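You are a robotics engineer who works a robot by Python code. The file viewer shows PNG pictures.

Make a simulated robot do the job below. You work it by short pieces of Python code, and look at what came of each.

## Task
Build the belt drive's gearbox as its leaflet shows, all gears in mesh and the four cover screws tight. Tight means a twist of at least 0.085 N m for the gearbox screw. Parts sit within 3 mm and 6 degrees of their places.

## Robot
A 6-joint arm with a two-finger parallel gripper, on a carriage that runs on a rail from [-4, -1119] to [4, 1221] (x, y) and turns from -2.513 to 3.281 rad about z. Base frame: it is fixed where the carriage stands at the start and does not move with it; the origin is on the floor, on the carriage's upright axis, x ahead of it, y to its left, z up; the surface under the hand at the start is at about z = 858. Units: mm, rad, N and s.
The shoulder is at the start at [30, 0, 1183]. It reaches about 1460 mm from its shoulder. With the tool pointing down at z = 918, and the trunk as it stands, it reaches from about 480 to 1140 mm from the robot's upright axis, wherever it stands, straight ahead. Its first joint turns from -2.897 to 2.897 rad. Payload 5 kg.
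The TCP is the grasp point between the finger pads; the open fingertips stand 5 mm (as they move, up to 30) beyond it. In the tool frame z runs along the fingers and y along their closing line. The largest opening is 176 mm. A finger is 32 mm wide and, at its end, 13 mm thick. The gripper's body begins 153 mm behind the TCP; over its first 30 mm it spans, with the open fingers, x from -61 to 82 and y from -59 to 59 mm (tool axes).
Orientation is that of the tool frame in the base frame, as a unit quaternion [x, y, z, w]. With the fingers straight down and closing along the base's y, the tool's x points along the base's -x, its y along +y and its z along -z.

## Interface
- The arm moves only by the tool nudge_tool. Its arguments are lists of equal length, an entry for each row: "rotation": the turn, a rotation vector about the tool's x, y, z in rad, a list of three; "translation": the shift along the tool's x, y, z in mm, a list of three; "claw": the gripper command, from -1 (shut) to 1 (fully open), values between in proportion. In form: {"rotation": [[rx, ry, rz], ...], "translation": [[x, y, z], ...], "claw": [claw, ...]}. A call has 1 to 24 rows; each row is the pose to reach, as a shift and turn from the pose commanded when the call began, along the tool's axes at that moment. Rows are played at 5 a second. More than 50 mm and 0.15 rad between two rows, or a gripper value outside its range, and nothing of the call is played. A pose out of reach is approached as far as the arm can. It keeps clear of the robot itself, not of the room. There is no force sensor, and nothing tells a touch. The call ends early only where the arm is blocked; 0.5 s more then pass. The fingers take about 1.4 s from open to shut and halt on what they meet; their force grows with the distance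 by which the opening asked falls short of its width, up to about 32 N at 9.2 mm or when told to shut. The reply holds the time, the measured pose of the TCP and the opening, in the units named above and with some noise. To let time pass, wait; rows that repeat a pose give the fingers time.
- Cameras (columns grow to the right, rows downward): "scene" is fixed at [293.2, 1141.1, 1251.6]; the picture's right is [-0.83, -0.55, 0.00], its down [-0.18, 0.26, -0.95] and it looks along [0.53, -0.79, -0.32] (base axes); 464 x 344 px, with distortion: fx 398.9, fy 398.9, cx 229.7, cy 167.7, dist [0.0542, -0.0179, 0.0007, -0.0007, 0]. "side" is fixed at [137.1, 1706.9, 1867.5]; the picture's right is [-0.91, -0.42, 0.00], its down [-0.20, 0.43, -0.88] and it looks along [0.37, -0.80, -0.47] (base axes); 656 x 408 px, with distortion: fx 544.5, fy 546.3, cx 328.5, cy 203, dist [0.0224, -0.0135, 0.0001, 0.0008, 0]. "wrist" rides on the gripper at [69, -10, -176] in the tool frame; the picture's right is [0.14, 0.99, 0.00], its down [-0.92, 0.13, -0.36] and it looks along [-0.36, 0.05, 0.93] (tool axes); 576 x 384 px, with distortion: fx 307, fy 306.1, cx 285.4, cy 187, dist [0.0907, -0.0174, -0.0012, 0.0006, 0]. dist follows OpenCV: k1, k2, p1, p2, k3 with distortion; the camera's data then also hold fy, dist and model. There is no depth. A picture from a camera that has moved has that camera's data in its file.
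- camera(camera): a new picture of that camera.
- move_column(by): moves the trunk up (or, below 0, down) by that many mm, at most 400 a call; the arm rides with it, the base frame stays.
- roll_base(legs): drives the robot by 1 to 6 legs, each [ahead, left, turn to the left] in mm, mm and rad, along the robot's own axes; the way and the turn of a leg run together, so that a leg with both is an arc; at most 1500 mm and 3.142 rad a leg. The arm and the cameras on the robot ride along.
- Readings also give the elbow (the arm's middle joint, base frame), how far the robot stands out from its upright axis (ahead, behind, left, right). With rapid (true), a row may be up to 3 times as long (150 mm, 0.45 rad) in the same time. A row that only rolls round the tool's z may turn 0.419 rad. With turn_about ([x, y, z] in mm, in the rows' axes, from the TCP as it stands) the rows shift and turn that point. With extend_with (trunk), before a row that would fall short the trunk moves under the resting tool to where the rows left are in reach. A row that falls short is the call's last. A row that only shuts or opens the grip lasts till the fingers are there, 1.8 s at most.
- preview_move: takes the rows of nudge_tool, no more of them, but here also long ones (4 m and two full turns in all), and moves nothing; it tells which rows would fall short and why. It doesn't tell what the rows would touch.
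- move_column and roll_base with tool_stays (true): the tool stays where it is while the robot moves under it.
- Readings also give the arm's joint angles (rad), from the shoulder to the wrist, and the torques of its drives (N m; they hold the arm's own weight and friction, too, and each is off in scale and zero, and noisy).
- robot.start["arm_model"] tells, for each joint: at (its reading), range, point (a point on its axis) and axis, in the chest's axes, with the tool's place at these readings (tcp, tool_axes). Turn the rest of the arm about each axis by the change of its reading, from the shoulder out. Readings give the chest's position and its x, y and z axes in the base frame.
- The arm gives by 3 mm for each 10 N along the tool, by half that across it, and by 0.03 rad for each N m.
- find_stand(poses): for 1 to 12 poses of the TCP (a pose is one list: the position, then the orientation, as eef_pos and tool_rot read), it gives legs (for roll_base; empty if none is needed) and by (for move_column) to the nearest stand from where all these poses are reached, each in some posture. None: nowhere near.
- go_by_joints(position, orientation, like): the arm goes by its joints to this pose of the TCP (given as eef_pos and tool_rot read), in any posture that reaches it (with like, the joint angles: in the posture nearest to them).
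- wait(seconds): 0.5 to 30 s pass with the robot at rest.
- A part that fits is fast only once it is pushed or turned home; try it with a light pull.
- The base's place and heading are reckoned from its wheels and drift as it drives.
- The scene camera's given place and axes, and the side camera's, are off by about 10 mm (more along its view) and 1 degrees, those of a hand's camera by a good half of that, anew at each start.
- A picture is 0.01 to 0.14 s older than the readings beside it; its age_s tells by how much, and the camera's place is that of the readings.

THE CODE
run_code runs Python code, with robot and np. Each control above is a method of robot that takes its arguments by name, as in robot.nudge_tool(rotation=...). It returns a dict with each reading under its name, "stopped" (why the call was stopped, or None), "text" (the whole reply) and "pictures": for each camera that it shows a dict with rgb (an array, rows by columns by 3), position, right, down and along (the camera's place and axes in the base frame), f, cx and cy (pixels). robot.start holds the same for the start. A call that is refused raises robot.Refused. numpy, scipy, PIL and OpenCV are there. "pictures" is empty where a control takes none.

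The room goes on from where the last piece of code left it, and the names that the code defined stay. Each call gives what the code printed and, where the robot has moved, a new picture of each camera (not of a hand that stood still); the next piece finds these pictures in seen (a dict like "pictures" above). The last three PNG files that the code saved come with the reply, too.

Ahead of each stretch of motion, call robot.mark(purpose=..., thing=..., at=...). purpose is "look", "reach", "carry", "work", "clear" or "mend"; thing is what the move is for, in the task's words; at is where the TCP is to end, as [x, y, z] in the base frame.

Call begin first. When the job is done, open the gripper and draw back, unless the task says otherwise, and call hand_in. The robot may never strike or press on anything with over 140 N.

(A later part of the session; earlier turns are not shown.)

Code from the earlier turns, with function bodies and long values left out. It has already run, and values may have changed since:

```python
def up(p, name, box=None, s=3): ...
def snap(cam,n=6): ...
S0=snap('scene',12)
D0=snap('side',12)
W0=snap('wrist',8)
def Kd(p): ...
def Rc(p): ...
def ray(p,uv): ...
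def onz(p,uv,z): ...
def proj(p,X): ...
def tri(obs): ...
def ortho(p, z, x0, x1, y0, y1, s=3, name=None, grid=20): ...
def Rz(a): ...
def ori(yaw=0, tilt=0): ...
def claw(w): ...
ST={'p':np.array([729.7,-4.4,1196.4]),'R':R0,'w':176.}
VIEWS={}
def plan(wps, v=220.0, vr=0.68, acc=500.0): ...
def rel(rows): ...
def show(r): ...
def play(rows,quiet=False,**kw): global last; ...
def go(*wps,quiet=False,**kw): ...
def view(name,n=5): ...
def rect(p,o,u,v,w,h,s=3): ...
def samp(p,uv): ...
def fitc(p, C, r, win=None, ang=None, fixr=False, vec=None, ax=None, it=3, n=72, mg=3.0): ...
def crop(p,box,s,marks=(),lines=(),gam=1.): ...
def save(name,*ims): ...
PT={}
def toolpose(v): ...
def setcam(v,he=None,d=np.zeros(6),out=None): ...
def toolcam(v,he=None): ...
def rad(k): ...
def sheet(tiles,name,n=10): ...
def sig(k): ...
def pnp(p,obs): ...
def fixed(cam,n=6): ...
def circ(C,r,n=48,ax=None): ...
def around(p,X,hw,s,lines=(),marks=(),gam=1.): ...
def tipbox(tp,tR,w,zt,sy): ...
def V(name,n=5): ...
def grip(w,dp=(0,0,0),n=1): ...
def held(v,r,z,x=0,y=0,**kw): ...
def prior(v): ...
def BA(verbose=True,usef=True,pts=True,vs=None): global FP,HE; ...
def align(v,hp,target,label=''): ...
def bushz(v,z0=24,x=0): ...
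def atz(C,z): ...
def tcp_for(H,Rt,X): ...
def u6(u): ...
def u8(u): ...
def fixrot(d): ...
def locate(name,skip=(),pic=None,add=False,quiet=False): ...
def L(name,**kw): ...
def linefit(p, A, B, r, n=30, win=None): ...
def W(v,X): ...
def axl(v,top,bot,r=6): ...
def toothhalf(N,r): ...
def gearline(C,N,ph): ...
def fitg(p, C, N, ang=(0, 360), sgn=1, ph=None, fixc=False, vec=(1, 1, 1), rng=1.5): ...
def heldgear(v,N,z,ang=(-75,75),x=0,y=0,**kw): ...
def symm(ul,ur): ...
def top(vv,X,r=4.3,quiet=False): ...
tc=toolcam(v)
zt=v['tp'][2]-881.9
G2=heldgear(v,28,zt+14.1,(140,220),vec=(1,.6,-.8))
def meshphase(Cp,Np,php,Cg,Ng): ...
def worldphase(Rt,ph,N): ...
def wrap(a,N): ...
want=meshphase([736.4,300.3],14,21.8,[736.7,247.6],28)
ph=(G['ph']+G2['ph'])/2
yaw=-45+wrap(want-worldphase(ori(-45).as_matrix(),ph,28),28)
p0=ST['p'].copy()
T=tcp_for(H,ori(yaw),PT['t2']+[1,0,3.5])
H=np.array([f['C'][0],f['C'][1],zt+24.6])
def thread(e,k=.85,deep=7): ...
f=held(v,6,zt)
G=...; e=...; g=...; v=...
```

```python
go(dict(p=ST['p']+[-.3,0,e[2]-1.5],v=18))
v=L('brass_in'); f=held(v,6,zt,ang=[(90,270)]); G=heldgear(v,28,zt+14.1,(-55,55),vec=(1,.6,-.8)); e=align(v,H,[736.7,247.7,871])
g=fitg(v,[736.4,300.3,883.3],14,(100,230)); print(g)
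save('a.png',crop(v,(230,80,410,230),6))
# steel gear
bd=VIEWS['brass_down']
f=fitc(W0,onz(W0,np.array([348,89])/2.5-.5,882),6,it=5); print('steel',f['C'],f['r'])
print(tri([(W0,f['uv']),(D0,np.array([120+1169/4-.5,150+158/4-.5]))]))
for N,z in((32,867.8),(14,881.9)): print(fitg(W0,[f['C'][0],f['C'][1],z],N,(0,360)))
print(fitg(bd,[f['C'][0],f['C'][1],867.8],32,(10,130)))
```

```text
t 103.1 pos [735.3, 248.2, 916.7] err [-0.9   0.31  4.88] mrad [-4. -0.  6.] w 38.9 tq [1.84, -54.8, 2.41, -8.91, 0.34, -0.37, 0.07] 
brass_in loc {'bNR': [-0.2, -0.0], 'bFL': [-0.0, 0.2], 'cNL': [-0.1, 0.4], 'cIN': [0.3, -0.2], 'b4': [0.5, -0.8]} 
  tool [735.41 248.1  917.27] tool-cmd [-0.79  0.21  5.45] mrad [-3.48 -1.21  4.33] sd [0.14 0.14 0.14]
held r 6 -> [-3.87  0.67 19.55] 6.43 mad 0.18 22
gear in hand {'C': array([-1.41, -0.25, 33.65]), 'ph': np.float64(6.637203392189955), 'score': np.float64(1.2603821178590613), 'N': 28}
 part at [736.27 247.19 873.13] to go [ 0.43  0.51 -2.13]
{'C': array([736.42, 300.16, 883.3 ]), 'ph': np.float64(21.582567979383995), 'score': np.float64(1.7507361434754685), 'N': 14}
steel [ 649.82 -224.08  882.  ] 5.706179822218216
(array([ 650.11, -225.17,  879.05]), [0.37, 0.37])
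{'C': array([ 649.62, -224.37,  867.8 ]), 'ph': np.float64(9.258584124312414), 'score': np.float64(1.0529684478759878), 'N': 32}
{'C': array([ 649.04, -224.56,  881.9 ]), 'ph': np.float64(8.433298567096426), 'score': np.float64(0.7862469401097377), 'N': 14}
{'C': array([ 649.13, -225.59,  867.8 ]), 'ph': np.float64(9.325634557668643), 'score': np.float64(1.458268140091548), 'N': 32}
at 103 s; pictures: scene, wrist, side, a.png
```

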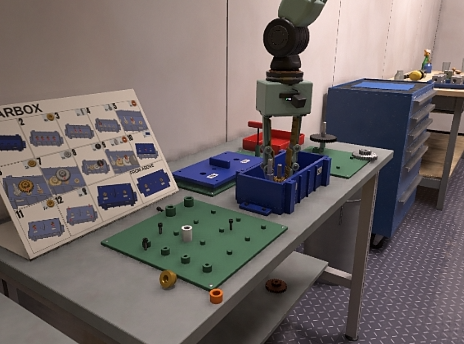

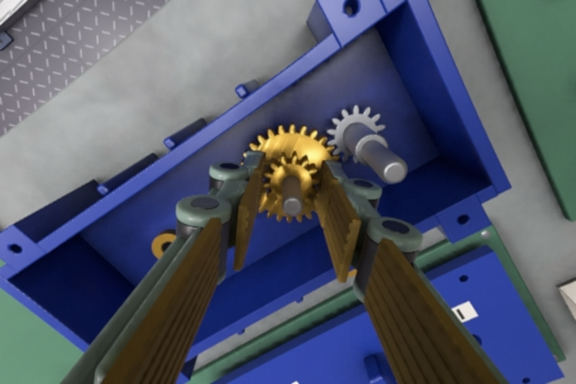

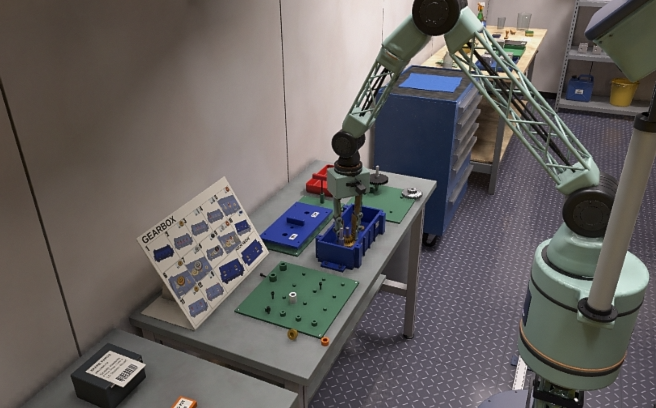

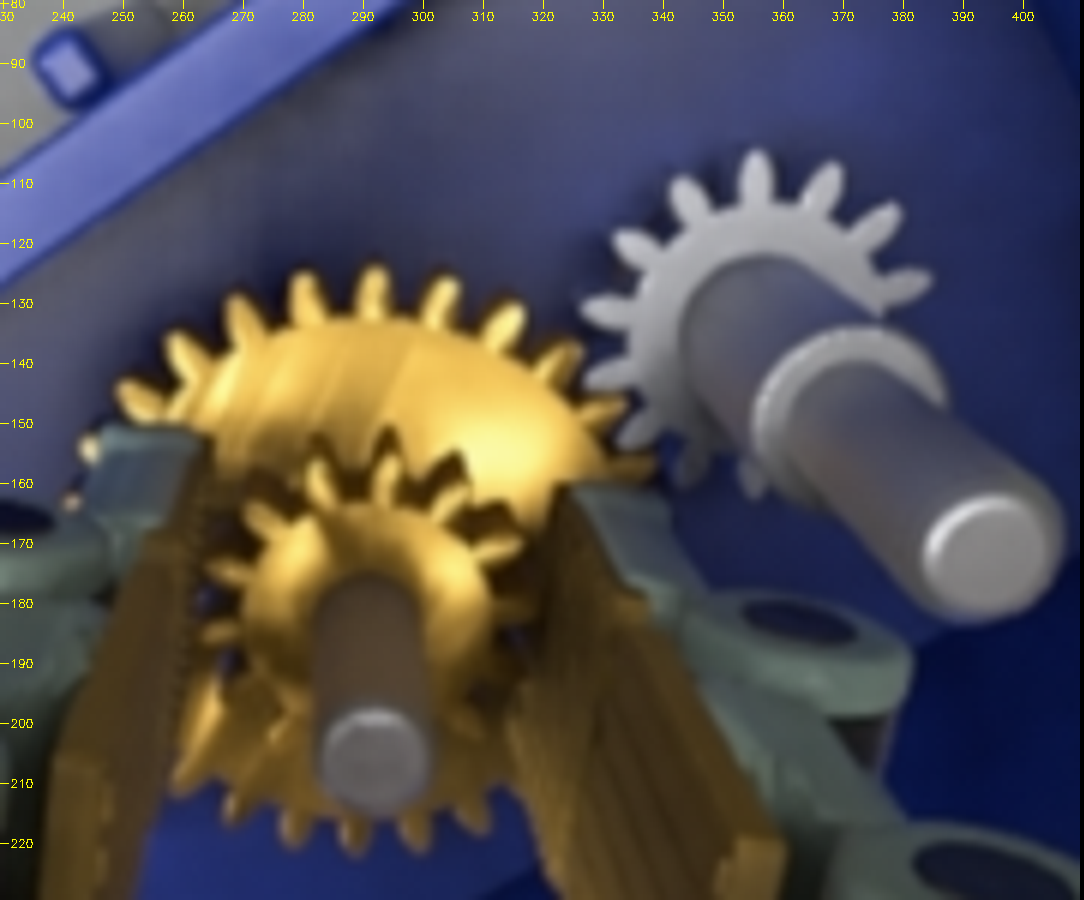

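```python
g=heldgear(v,14,zt,(-60,60)); phB=worldphase(v['tR'],g['ph'],14); print('brass pinion phase',phB,worldphase(v['tR'],G['ph'],28))
robot.mark(purpose='clear',thing='brass gear',at=[736,248,990])
grip(46,(0,0,3.3))
ST['p']=ST['p']+[-.7,.4,1.8]
robot.mark(purpose='reach',thing='steel gear',at=[649.6,-224.6,900.5])
p0=ST['p'].copy(); T=np.array([649.6,-224.8,881.9])
go(dict(p=[p0[0],p0[1],968],v=100,r=0),dict(p=[p0[0],p0[1],995],r=18),dict(p=[T[0],T[1],975],R=ori(-43),w=52,r=35),dict(p=T+[0,0,33],v=130,r=0),dict(p=T+[0,0,18.5],v=35))
v=L('steel_down',pic='a.png'); f=held(v,6,18.5); g=heldgear(v,14,18.5,(-70,70)); G=heldgear(v,32,32.6,(-50,50))
tc=toolcam(v); save('b.png',crop(v,(220,105,370,250),6,[(f['E'],(255,0,0))],[(proj(tc,gearline(x['C'],x['N'],x['ph'])),(255,0,0)) for x in(g,G)]))
```

```text
gear in hand {'C': array([-1.69, -0.59, 19.55]), 'ph': np.float64(0.99678989137644), 'score': np.float64(1.3689777653487916), 'N': 14}
brass pinion phase 8.414200825129008 2.77376265973934
t 103.9 pos [735.3, 248.6, 916.2] err [-0.9   0.71  1.08] mrad [-4. -0.  6.] w 46.5 tq [1.57, -60.89, 1.89, -9.31, 0.39, 0.02, 0.0] 
t 108.3 pos [649.1, -224.6, 900.7] err [-0.5  0.2  0.3] mrad [-1. -2. -3.] w 51.0 tq [1.8, -67.15, 2.68, -11.67, 0.45, 0.12, -0.02] 
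steel_down loc {} 
  tool [ 649.5  -224.4   900.55] tool-cmd [-0.1   0.4   0.15] mrad [-0.19 -1.86 -2.04] sd [0.62 0.62 0.62]
held r 6 -> [-0.34 -1.21 18.5 ] 6.0 mad 0.07 72
gear in hand {'C': array([-1.21, -0.65, 18.5 ]), 'ph': np.float64(21.8984170309617), 'score': np.float64(1.2312403672246306), 'N': 14}
gear in hand {'C': array([-1.06, -0.86, 32.6 ]), 'ph': np.float64(2.7954401721596653), 'score': np.float64(1.4208552982949711), 'N': 32}
at 108 s; pictures: scene, wrist, side, a.png, b.png
```

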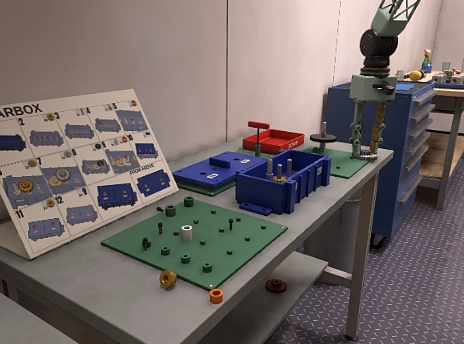

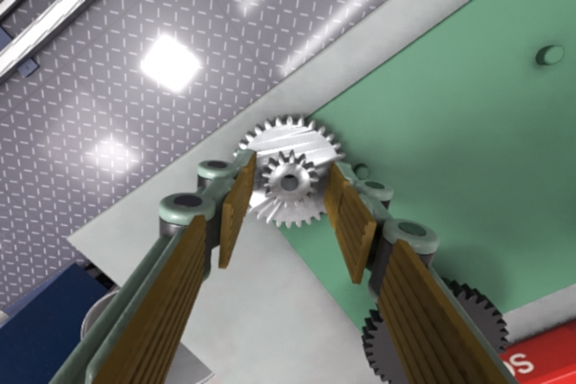

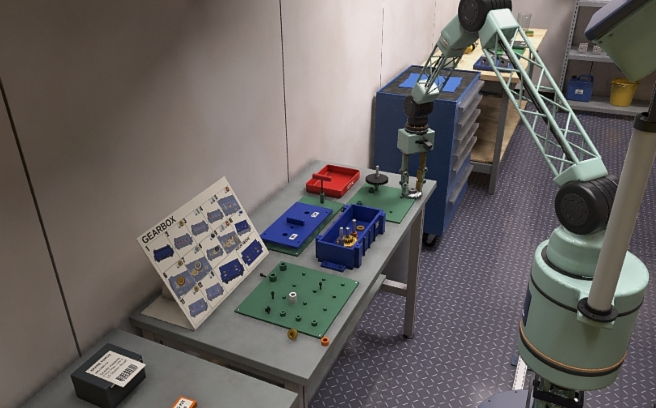

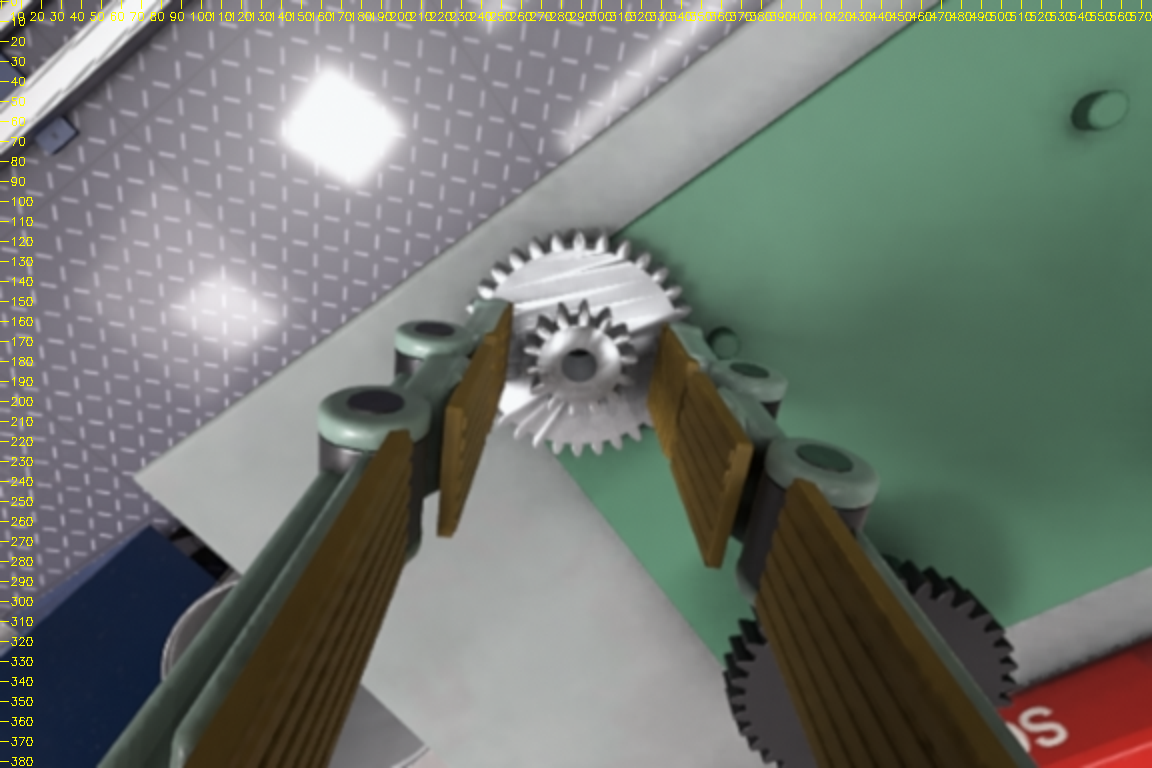

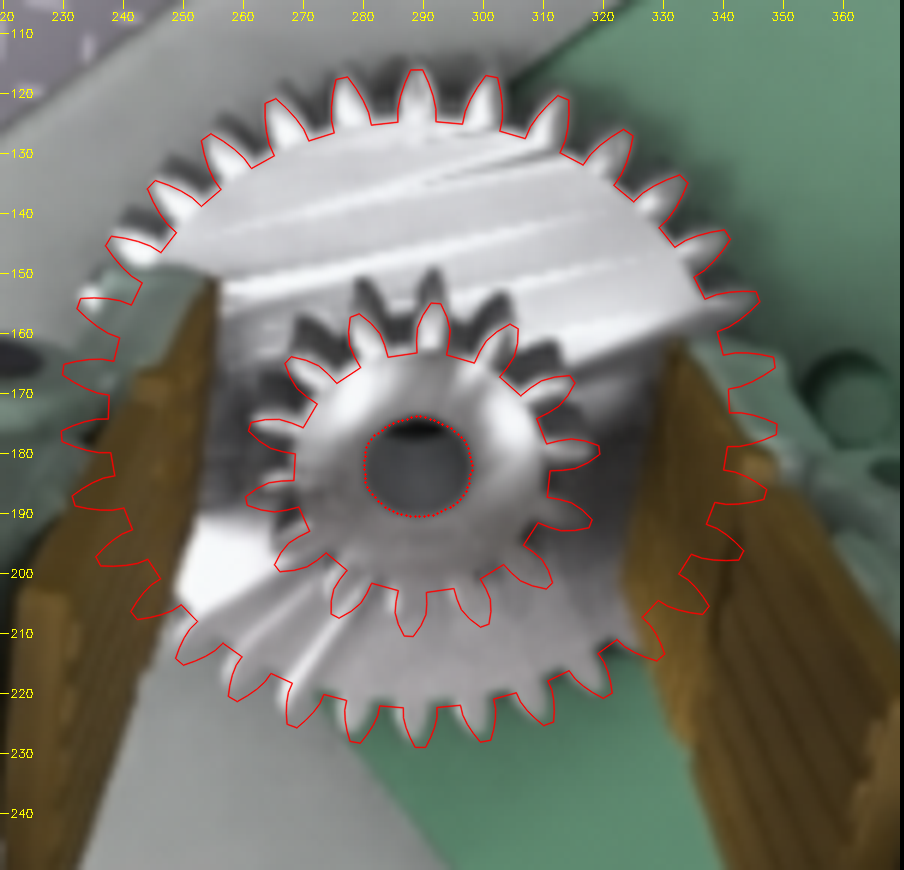

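```python
d=v['tR']@np.array([-.3,-1.1,0]); q=ori(-39.4)
play([(ST['p']+d,q,44),(ST['p']+d,q,26),(ST['p']+d,q,26)])
v=L('steel_held'); zt=v['tp'][2]-881.9; f=held(v,6,zt); G=heldgear(v,32,zt+14.1,(-50,50)); G2=heldgear(v,32,zt+14.1,(140,220)); g=heldgear(v,14,zt,(-60,60))
```

```text
t 109.2 pos [650.3, -225.8, 900.6] err [1.23 0.01 0.2 ] mrad [ 1. -3. -0.] w 38.7 tq [1.73, -64.64, 2.05, -10.9, 0.38, 0.05, 0.05] 
steel_held loc {} 
  tool [ 650.1  -225.64  900.44] tool-cmd [1.03 0.17 0.04] mrad [ 0.98 -1.34 -0.67] sd [0.62 0.62 0.62]
held r 6 -> [ 0.31  0.02 18.54] 6.03 mad 0.09 71
gear in hand {'C': array([-0.45,  0.55, 32.64]), 'ph': np.float64(5.412123204196272), 'score': np.float64(1.489608925900812), 'N': 32}
gear in hand {'C': array([ 1.37,  0.68, 32.64]), 'ph': np.float64(8.410518233819342), 'score': np.float64(1.2047277041804112), 'N': 32}
gear in hand {'C': array([-0.53,  0.53, 18.54]), 'ph': np.float64(24.61697987707578), 'score': np.float64(1.3366893630814358), 'N': 14}
at 109 s; pictures: scene, wrist, side
```

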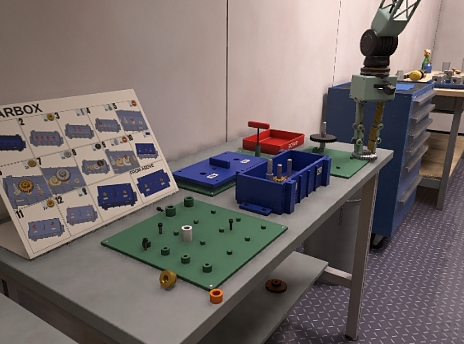

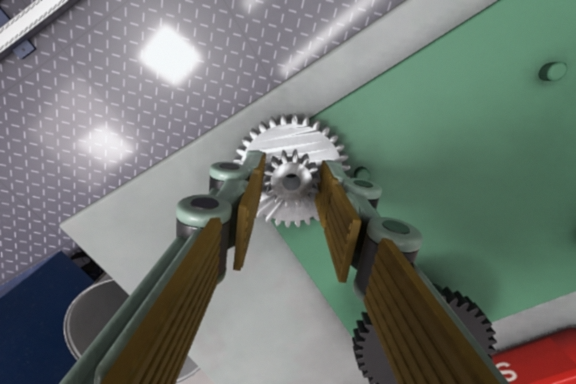

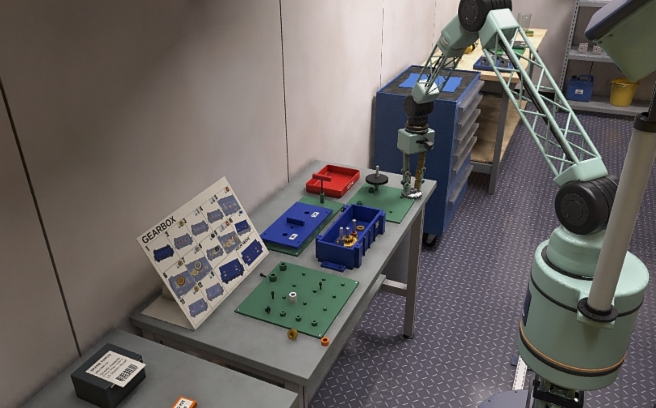

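```python
tc=toolcam(v)
for z in(31,32.6,34,35.5):
    G=heldgear(v,32,z,[(-50,50),(140,220)])
G=heldgear(v,32,32.6,[(-50,50),(140,220)])
Gn=fitg(tc,[.2,0,32.6],32,(-50,50),fixc=True); Gf=fitg(tc,[.2,0,32.6],32,(140,220),fixc=True); print(Gn,Gf)
save('b.png',crop(v,(225,105,360,240),5,lines=[(proj(tc,gearline(x['C'],x['N'],x['ph'])),(255,0,0)) for x in(G,)]),crop(v,(225,105,360,240),5))
```

```text
gear in hand {'C': array([ 0.58, -0.37, 31.  ]), 'ph': np.float64(6.582824919243636), 'score': np.float64(1.1311435370695788), 'N': 32}
gear in hand {'C': array([ 0.12, -0.3 , 32.6 ]), 'ph': np.float64(6.620239057672615), 'score': np.float64(1.2375481006739106), 'N': 32}
gear in hand {'C': array([-0.3 , -0.24, 34.  ]), 'ph': np.float64(6.635965000601127), 'score': np.float64(1.310273209478141), 'N': 32}
gear in hand {'C': array([-0.77, -0.19, 35.5 ]), 'ph': np.float64(6.657849938938064), 'score': np.float64(1.3632532947739684), 'N': 32}
gear in hand {'C': array([ 0.12, -0.3 , 32.6 ]), 'ph': np.float64(6.620239057672615), 'score': np.float64(1.2375481006739106), 'N': 32}
{'C': array([ 0.2,  0. , 32.6]), 'ph': np.float64(6.1875), 'score': np.float64(1.4083527608752968), 'N': 32} {'C': array([ 0.2,  0. , 32.6]), 'ph': np.float64(7.125), 'score': np.float64(1.038363703367181), 'N': 32}
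at 109 s; pictures: b.png
```

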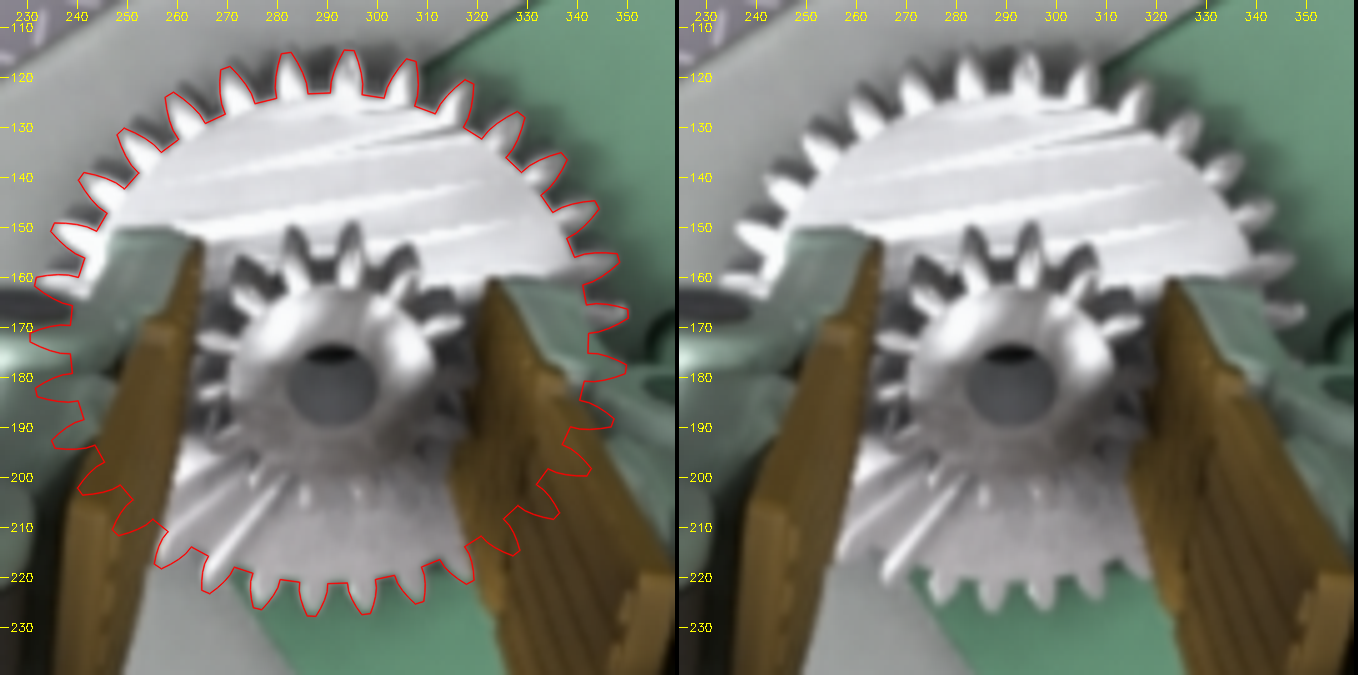

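```python
ph=6.62; want=meshphase([736.4,247.5],14,8.6,[736.0,189.8],32)
yaw=-42+wrap(want-worldphase(ori(-42).as_matrix(),ph,32),32); print('want',want,'yaw',yaw)
H=np.array([.2,0,zt+26])
vv=VIEWS['or1_in']; ft=top(vv,[736,189.8,933.9]); PT['t3'][:2]=[735.9,189.7]
robot.mark(purpose='carry',thing='steel gear onto the second axle',at=[736,190,928])
p0=ST['p'].copy(); T=tcp_for(H,ori(yaw),PT['t3']+[0,0,4.5])
go(dict(p=[p0[0],p0[1],985],r=45,v=170),dict(p=[T[0],T[1],1003],R=ori(yaw),r=12),dict(p=T+[0,0,9],v=70,r=0),dict(p=T,v=30))
v=L('steel_low',pic='a.png'); f=held(v,6,zt); G=heldgear(v,32,zt+14.1,[(-50,50),(140,220)]); H=np.array([f['C'][0],f['C'][1],zt+26]); e=align(v,H,PT['t3'])
print('phase',worldphase(v['tR'],G['ph'],32),want)
save('b.png',crop(v,(230,70,420,230),6,lines=[(proj(v,gearline([736.4,247.5,897.7],14,8.6)),(255,0,0))]))
```

```text
want 6.916537340140522 yaw -42.71346265985947
top [736.36 190.01 933.9 ] 4.92 0.17
t 112.9 pos [734.8, 191.5, 981.8] err [-1.25  1.94 -1.14] mrad [1. 2. 0.] w 38.7 tq [1.53, -62.44, 2.04, -13.51, 0.42, 0.14, -0.01] 
steel_low loc {'bNR': [0.0, 0.0], 'bFR': [-0.3, -0.0], 'bFL': [0.0, -0.1], 'cNR': [0.2, -0.0], 'cNL': [0.0, 0.2], 'cFL': [-0.0, -0.0], 'cOUT': [0.0, -0.1], 'cIN': [0.1, 0.0], 'cA1': [-0.1, 0.0]} 
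  tool [736.11 191.49 981.93] tool-cmd [ 0.07  1.92 -1.01] mrad [ 1.13  1.48 -0.74] sd [0.14 0.17 0.19]
held r 6 -> [ 0.37 -0.01 18.54] 5.97 mad 0.06 72
gear in hand {'C': array([-0.01, -0.28, 32.64]), 'ph': np.float64(6.587387656101495), 'score': np.float64(1.28776464834981), 'N': 32}
 part at [735.77 191.78 937.39] to go [ 0.13 -2.08 -3.49]
phase 6.9068000568426555 6.916537340140522
at 113 s; pictures: scene, wrist, side, a.png, b.png
```

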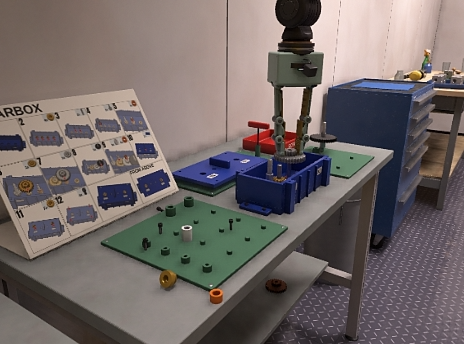

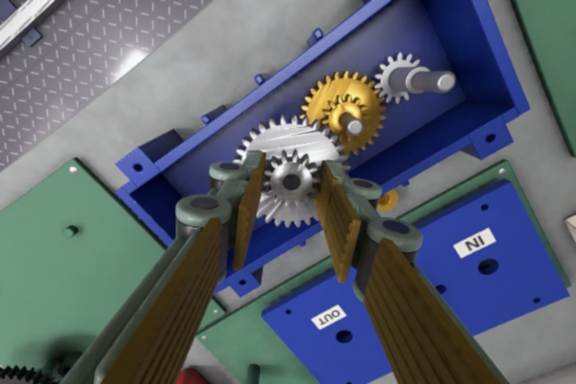

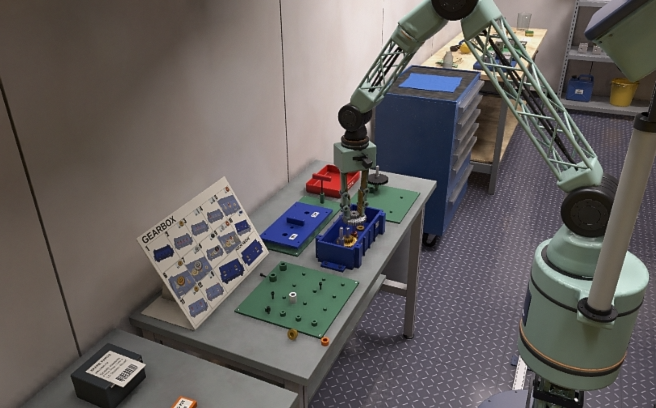

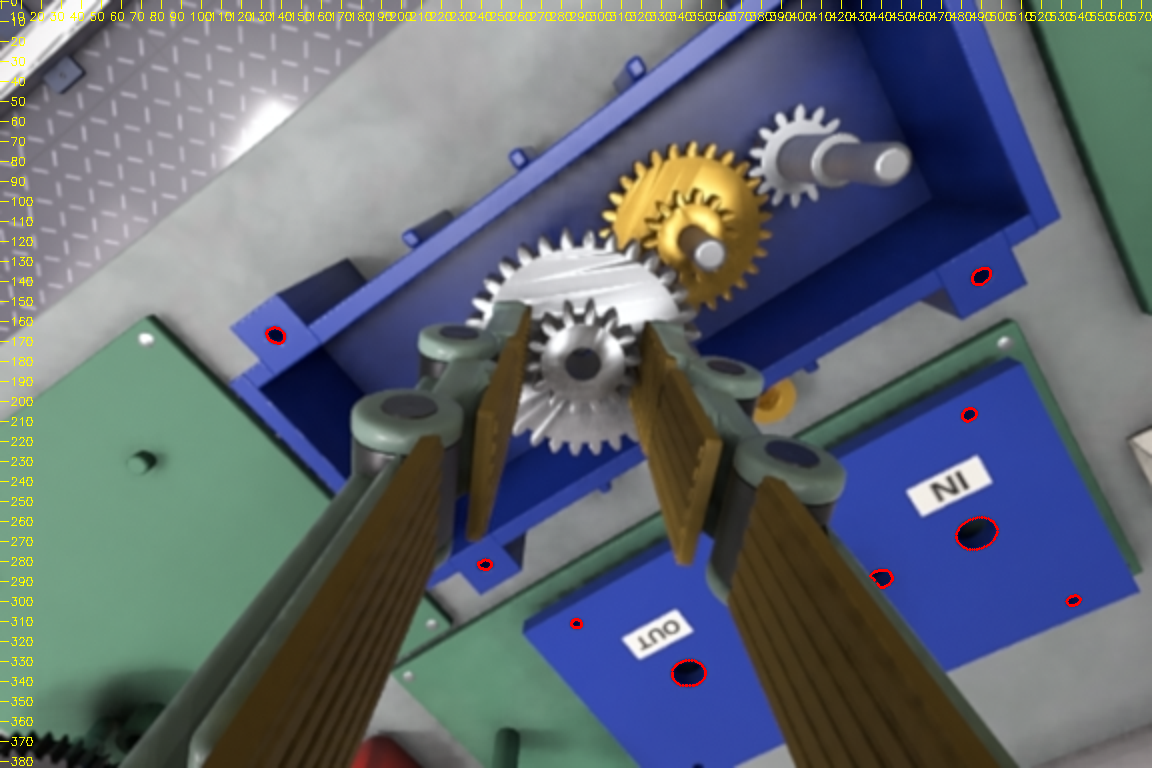

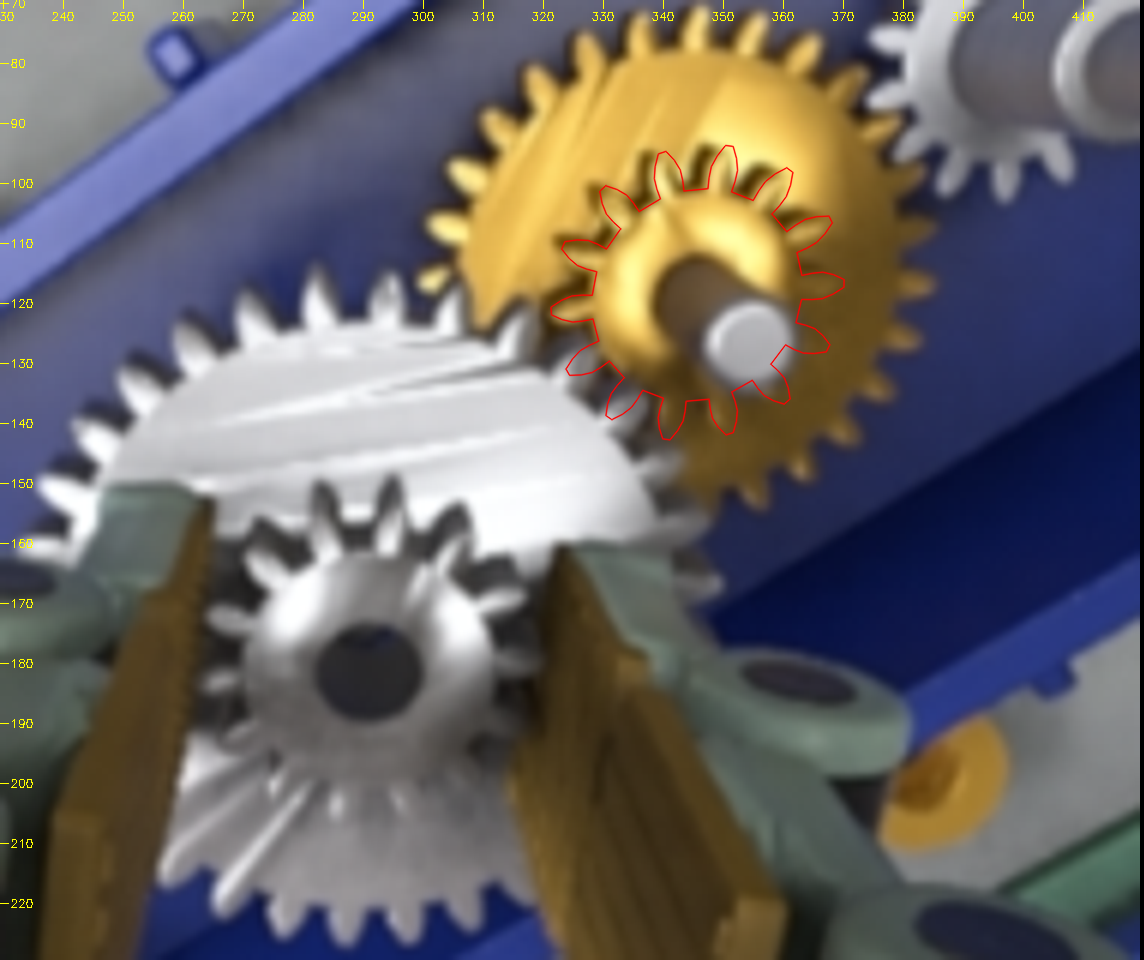

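```python
gb=fitg(v,[736.4,247.5,883.6],28,(20,200),vec=(1,.6,-.5)); print(gb)
thread(e,k=.8)
v=L('steel_on'); f=held(v,6,zt); e=align(v,H,[736.0,189.9,900.5])
if v['tp'][2]-ST['p'][2]<2.5 and abs(f['C'][0]-H[0])<.6:
    go(dict(p=ST['p']+[.7*e[0],.7*e[1],e[2]+8],v=50,r=0),dict(p=ST['p']+[.7*e[0],.7*e[1],e[2]],v=25))
    v=L('steel_mesh'); G=heldgear(v,32,zt+14.1,[(-50,50),(140,220)]); e=align(v,H,[736.0,189.9,884.5])
    gb=fitg(v,[736.4,247.5,883.6],28,(20,200),vec=(1,.6,-.5)); g=fitg(v,[gb['C'][0],gb['C'][1],897.7],14,(60,220),fixc=True); print(gb,g); print('phase',worldphase(v['tR'],G['ph'],32),'want',meshphase(g['C'],14,g['ph'],W(v,H),32))
    save('a.png',crop(v,(230,70,420,230),6))
```

```text
{'C': array([736.54, 246.75, 883.6 ]), 'ph': np.float64(2.854819247299039), 'score': np.float64(1.0800955898996203), 'N': 28}
t 114.0 pos [735.0, 187.9, 971.8] err [-1.15  0.   -0.65] mrad [-1.  3.  0.] w 38.7 tq [2.48, -63.59, 2.0, -13.2, 0.44, 0.31, -0.01] 
steel_on loc {'bNR': [-0.1, -0.1], 'bFR': [-0.2, 0.0], 'bFL': [-0.0, 0.1], 'cNR': [0.1, -0.1], 'cNL': [0.1, 0.1], 'cFL': [-0.0, -0.1], 'cOUT': [0.1, -0.0], 'cIN': [-0.0, 0.1], 'cA1': [-0.1, 0.0]} 
  tool [735.86 188.65 971.39] tool-cmd [-0.29  0.75 -1.06] mrad [ 1.39  1.78 -0.75] sd [0.13 0.16 0.18]
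held r 6 -> [ 0.34 -0.01 18.54] 5.98 mad 0.04 72
 part at [735.5  188.95 926.85] to go [  0.5    0.95 -26.35]
t 115.1 pos [735.8, 189.0, 944.8] err [-0.7   0.44 -1.3 ] mrad [1. 2. 0.] w 38.7 tq [2.71, -64.15, 1.9, -12.19, 0.44, 0.2, 0.04] 
steel_mesh loc {'bNR': [0.0, -0.0], 'bFR': [-0.2, 0.0], 'bFL': [0.1, -0.1], 'cNR': [0.1, -0.0], 'cNL': [-0.0, 0.1], 'cOUT': [0.1, -0.1], 'cIN': [0.0, -0.0], 'cA1': [-0.2, 0.1]} 
  tool [735.89 189.34 945.01] tool-cmd [-0.61  0.77 -1.09] mrad [ 1.75  1.53 -0.55] sd [0.12 0.15 0.15]
gear in hand {'C': array([ 0.08, -0.35, 32.64]), 'ph': np.float64(6.585481345444609), 'score': np.float64(1.2616632344560479), 'N': 32}
 part at [735.54 189.66 900.47] to go [  0.46   0.24 -15.97]
{'C': array([736.56, 246.85, 883.6 ]), 'ph': np.float64(2.9020201666266043), 'score': np.float64(1.1517808585082554), 'N': 28} {'C': array([736.56, 246.85, 897.7 ]), 'ph': np.float64(9.136160714285715), 'score': np.float64(1.0056648890009432), 'N': 14}
phase 6.919583948475378 want 5.797814884984362
at 115 s; pictures: scene, wrist, side, a.png
```

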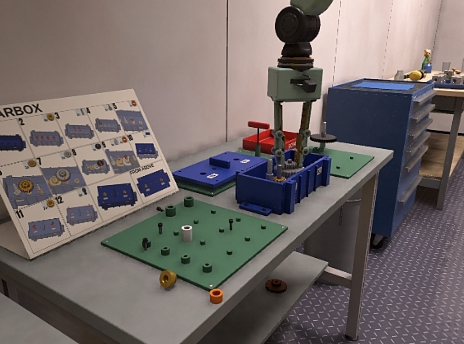

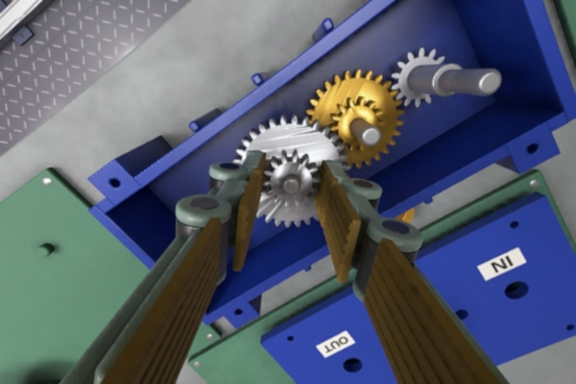

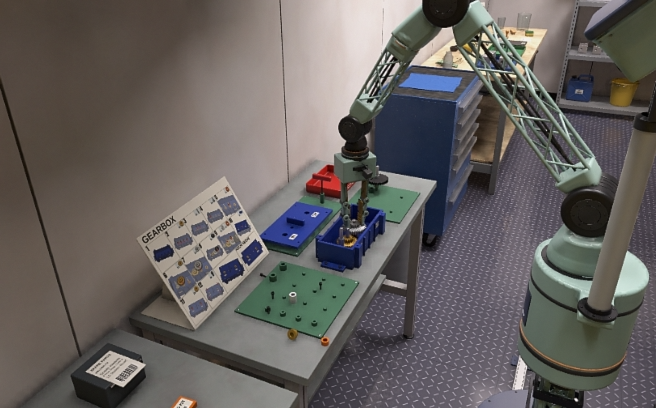

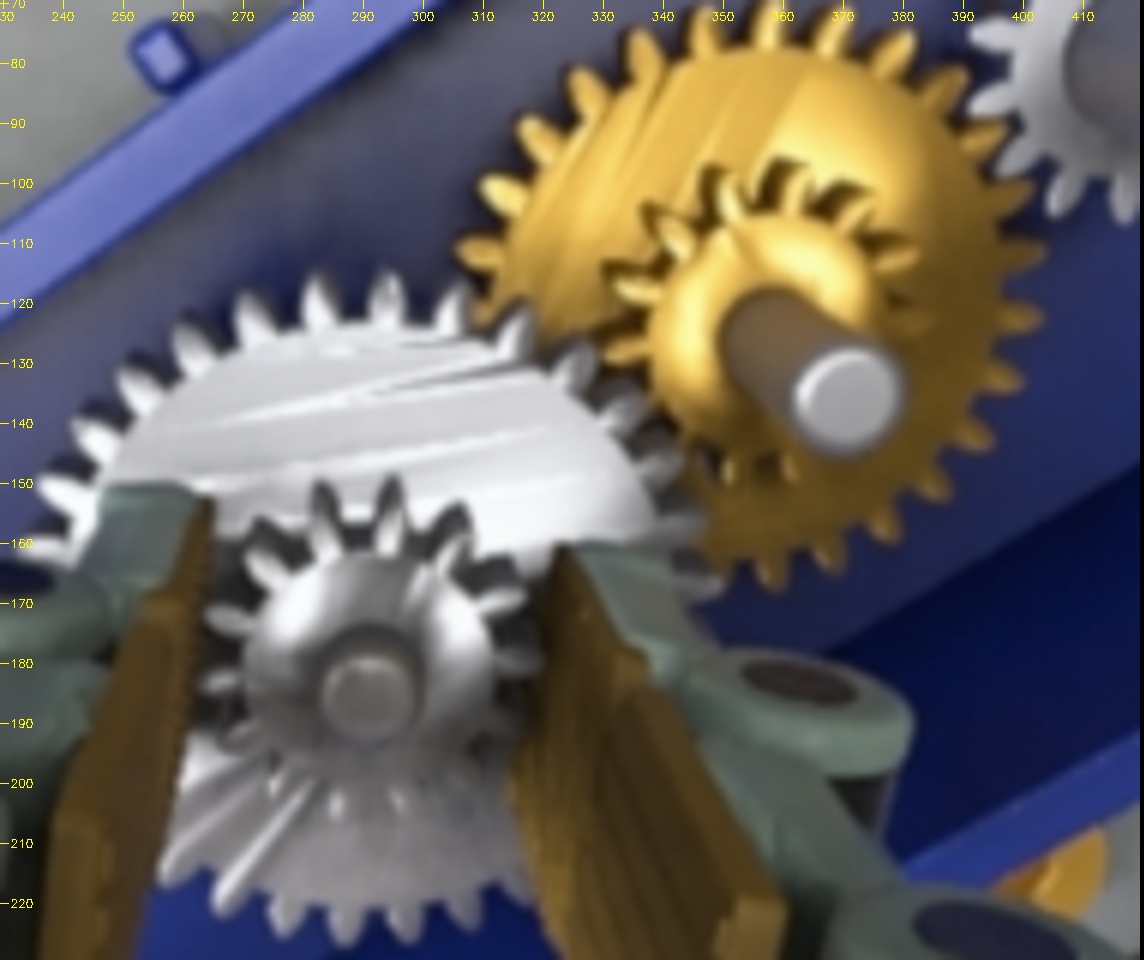

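```python
q=ori(yaw-.6)
go(dict(p=ST['p']+[.4,0,-2],R=q,v=8,r=0),dict(p=ST['p']+[.4,0,e[2]-2],v=18))
v=L('steel_in'); G=heldgear(v,32,zt+14.1,[(-50,50),(140,220)]); e=align(v,H,[736.0,189.9,884.5]); print('big top',W(v,G['C']))
g=heldgear(v,14,zt,(-60,60),fixc=True,x=H[0],y=0); print('steel pinion phase',worldphase(v['tR'],g['ph'],14),'big',worldphase(v['tR'],G['ph'],32))
save('a.png',crop(v,(230,70,420,230),6))
save('b.png',around(S0,[800,-205,905],(22,26),14,gam=.6),around(D0,[800,-205,905],(22,26),14,gam=.6))
```

```text
t 116.6 pos [736.9, 187.2, 931.4] err [-0.   -1.36  3.27] mrad [3. 3. 2.] w 38.7 tq [1.21, -58.36, 2.41, -10.35, 0.19, -0.47, 0.03] 
steel_in loc {'bNR': [0.0, -0.1], 'bFR': [-0.1, -0.0], 'bFL': [0.2, -0.1], 'cNR': [0.2, 0.0], 'cNL': [-0.0, 0.0], 'cIN': [-0.0, -0.1], 'cA1': [-0.2, 0.1]} 
  tool [736.85 188.95 930.6 ] tool-cmd [-0.05  0.39  2.47] mrad [3.82 3.15 1.69] sd [0.11 0.14 0.14]
gear in hand {'C': array([ 0.1 , -0.4 , 32.64]), 'ph': np.float64(6.567076371996046), 'score': np.float64(1.1674390633777951), 'N': 32}
 part at [736.43 189.37 886.06] to go [-0.43  0.53 -1.56]
big top [736.41 188.85 897.96]
gear in hand {'C': array([ 0.37,  0.  , 18.54]), 'ph': np.float64(0.28125), 'score': np.float64(0.9304692359257968), 'N': 14}
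steel pinion phase 7.930929611252999 big 6.466455457754847
at 117 s; pictures: scene, wrist, side, a.png, b.png
```

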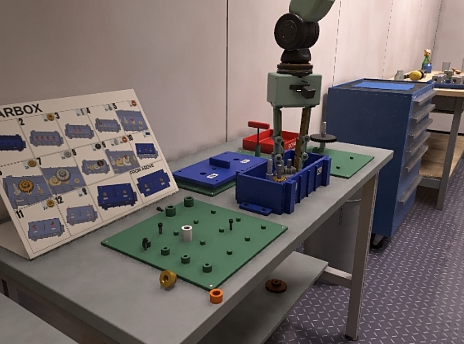

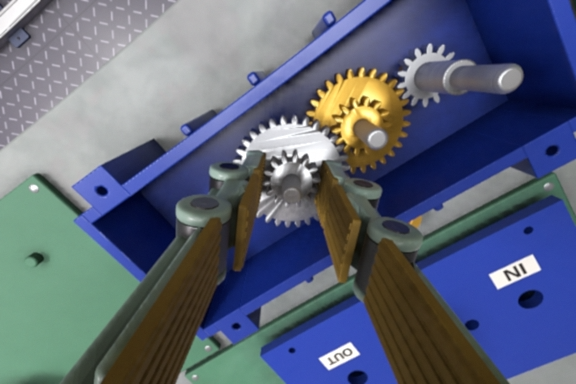

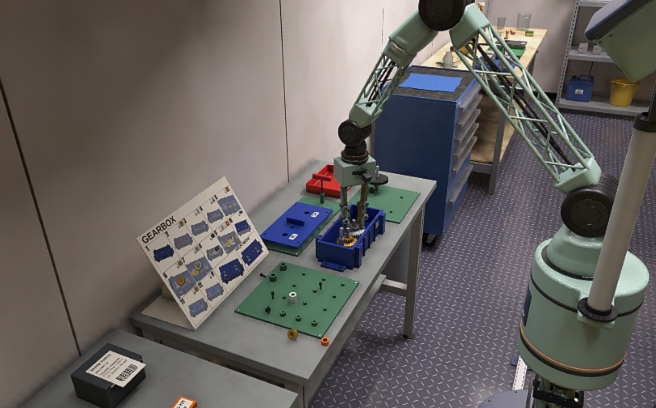

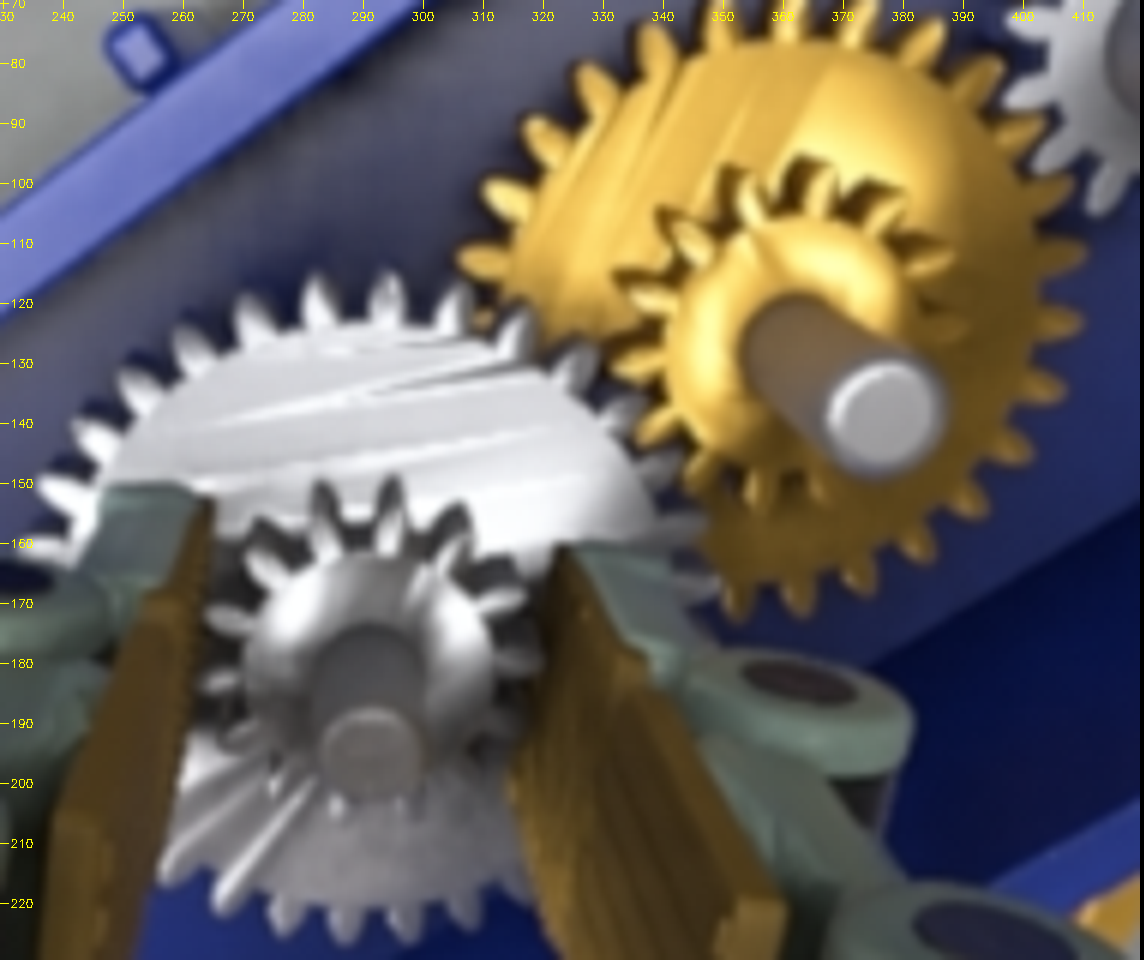

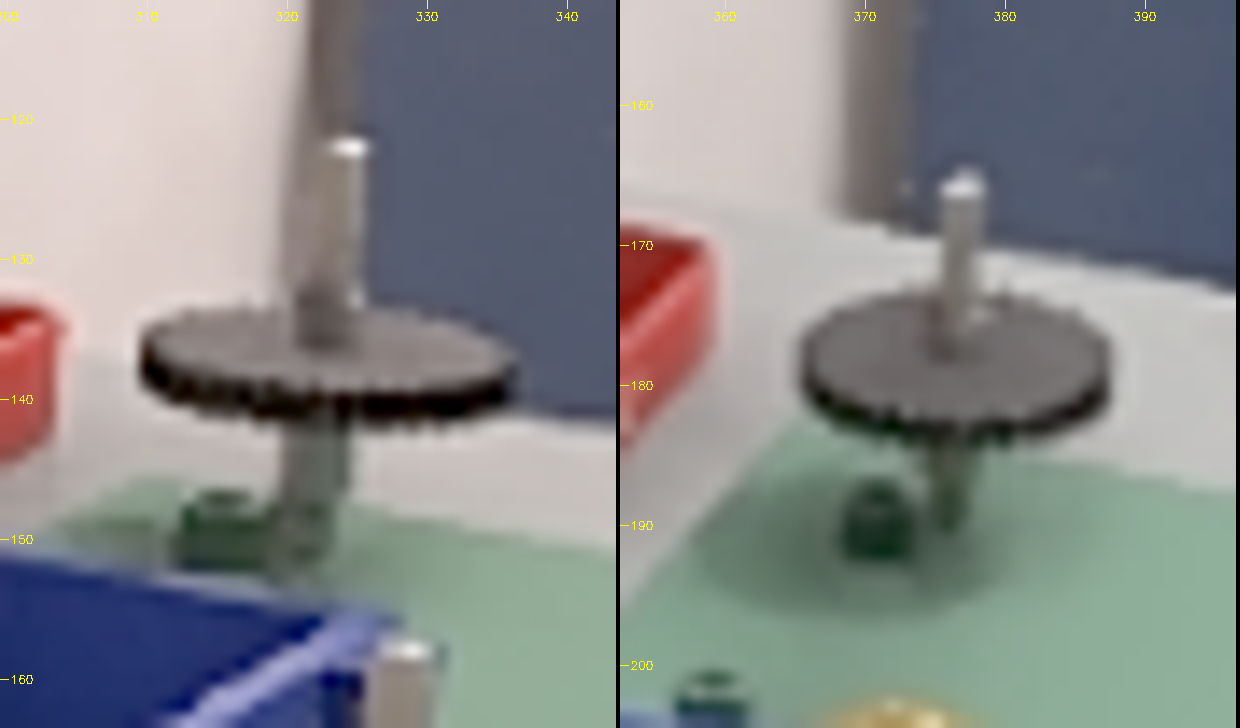

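```python
print(tri([(S0,(324.4,121.9)),(D0,(377,165.7))]))
obs=[]
for n,ang in(('start',(60,250)),('brass_down',(100,200)),('steel_down',[(100,140),(220,270)]),('steel_held',[(100,140),(220,270)])):
    vv=VIEWS[n]; g=fitg(vv,[798,-205,912],36,ang,sgn=-1,rng=6) if 0 else None
def pick(n,u): return (VIEWS[n],np.array(u))
print('shoulder W0',onz(W0,(143.7,148),923))
g=fitg(W0,[797,-203,911],36,(0,360),sgn=-1,rng=3); print(g)
ortho(W0,911,730,870,-275,-135,5,'a.png',10); ortho(VIEWS['steel_held'],911,730,870,-275,-135,5,'b.png',10); ortho(VIEWS['brass_down'],911,730,870,-275,-135,5,'c.png',10)
```

```text
(array([ 796.2 , -208.56,  962.65]), [0.25, 0.25])
shoulder W0 [ 798.16 -207.33  923.  ]
{'C': array([ 794.45, -202.95,  911.  ]), 'ph': np.float64(0.8583216127277526), 'score': np.float64(0.3347165334442426), 'N': 36}
at 117 s; pictures: a.png, b.png, c.png
```

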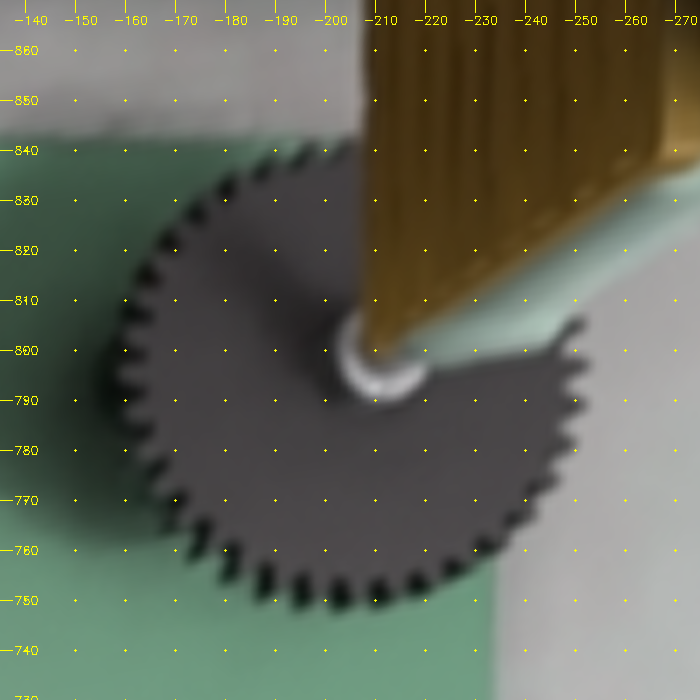

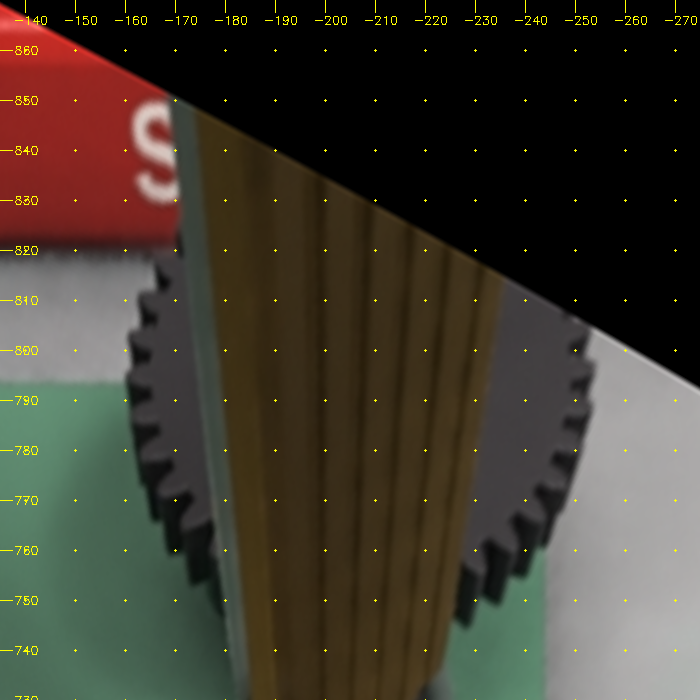

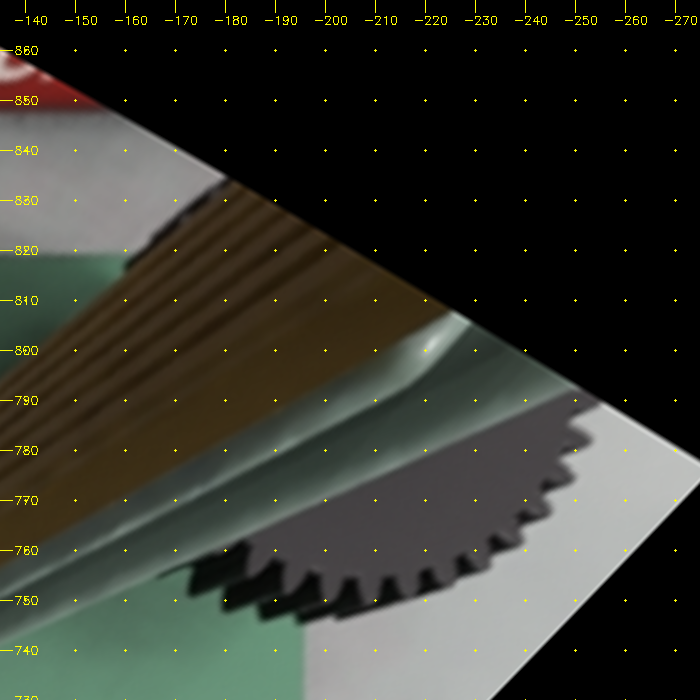

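```python
robot.mark(purpose='clear',thing='steel gear',at=[736.8,189,1000])
grip(47,(0,0,2.8))
robot.mark(purpose='reach',thing='output gear',at=[797.5,-206.5,966])
p0=ST['p'].copy(); T=np.array([797.5,-206.8,963.])
go(dict(p=[p0[0],p0[1],970],v=100,r=0),dict(p=[p0[0],p0[1],1010],r=25),dict(p=[T[0],T[1],1020],R=ori(-43),w=36,r=18),dict(p=T+[0,0,20],v=90,r=0),dict(p=T+[0,0,3.5],v=35))
v=L('black_down',pic='a.png'); f=held(v,4.0,3.5,ang=[(60,300)],vec=[1,1,1],win=2.5)
save('b.png',crop(v,(215,85,375,235),6,[(f['E'],(255,0,0))],gam=.7))
```

```text
t 117.3 pos [737.3, 186.5, 929.5] err [ 0.4  -2.06 -1.43] mrad [-4.  1.  1.] w 47.3 tq [1.63, -60.26, 2.21, -10.35, 0.34, 0.23, -0.01] 
t 121.7 pos [798.6, -207.0, 965.9] err [ 1.1 -0.2 -0.6] mrad [ 2. -1.  1.] w 35.7 tq [1.48, -73.63, 1.68, -15.41, 0.48, 0.02, -0.07] 
black_down loc {} 
  tool [ 798.56 -206.45  966.45] tool-cmd [ 1.06  0.35 -0.05] mrad [ 2.55 -0.63  0.96] sd [0.62 0.62 0.62]
held r 4.0 -> [ 0.92 -1.02  3.5 ] 4.99 mad 0.13 48
at 122 s; pictures: scene, wrist, side, a.png, b.png
```

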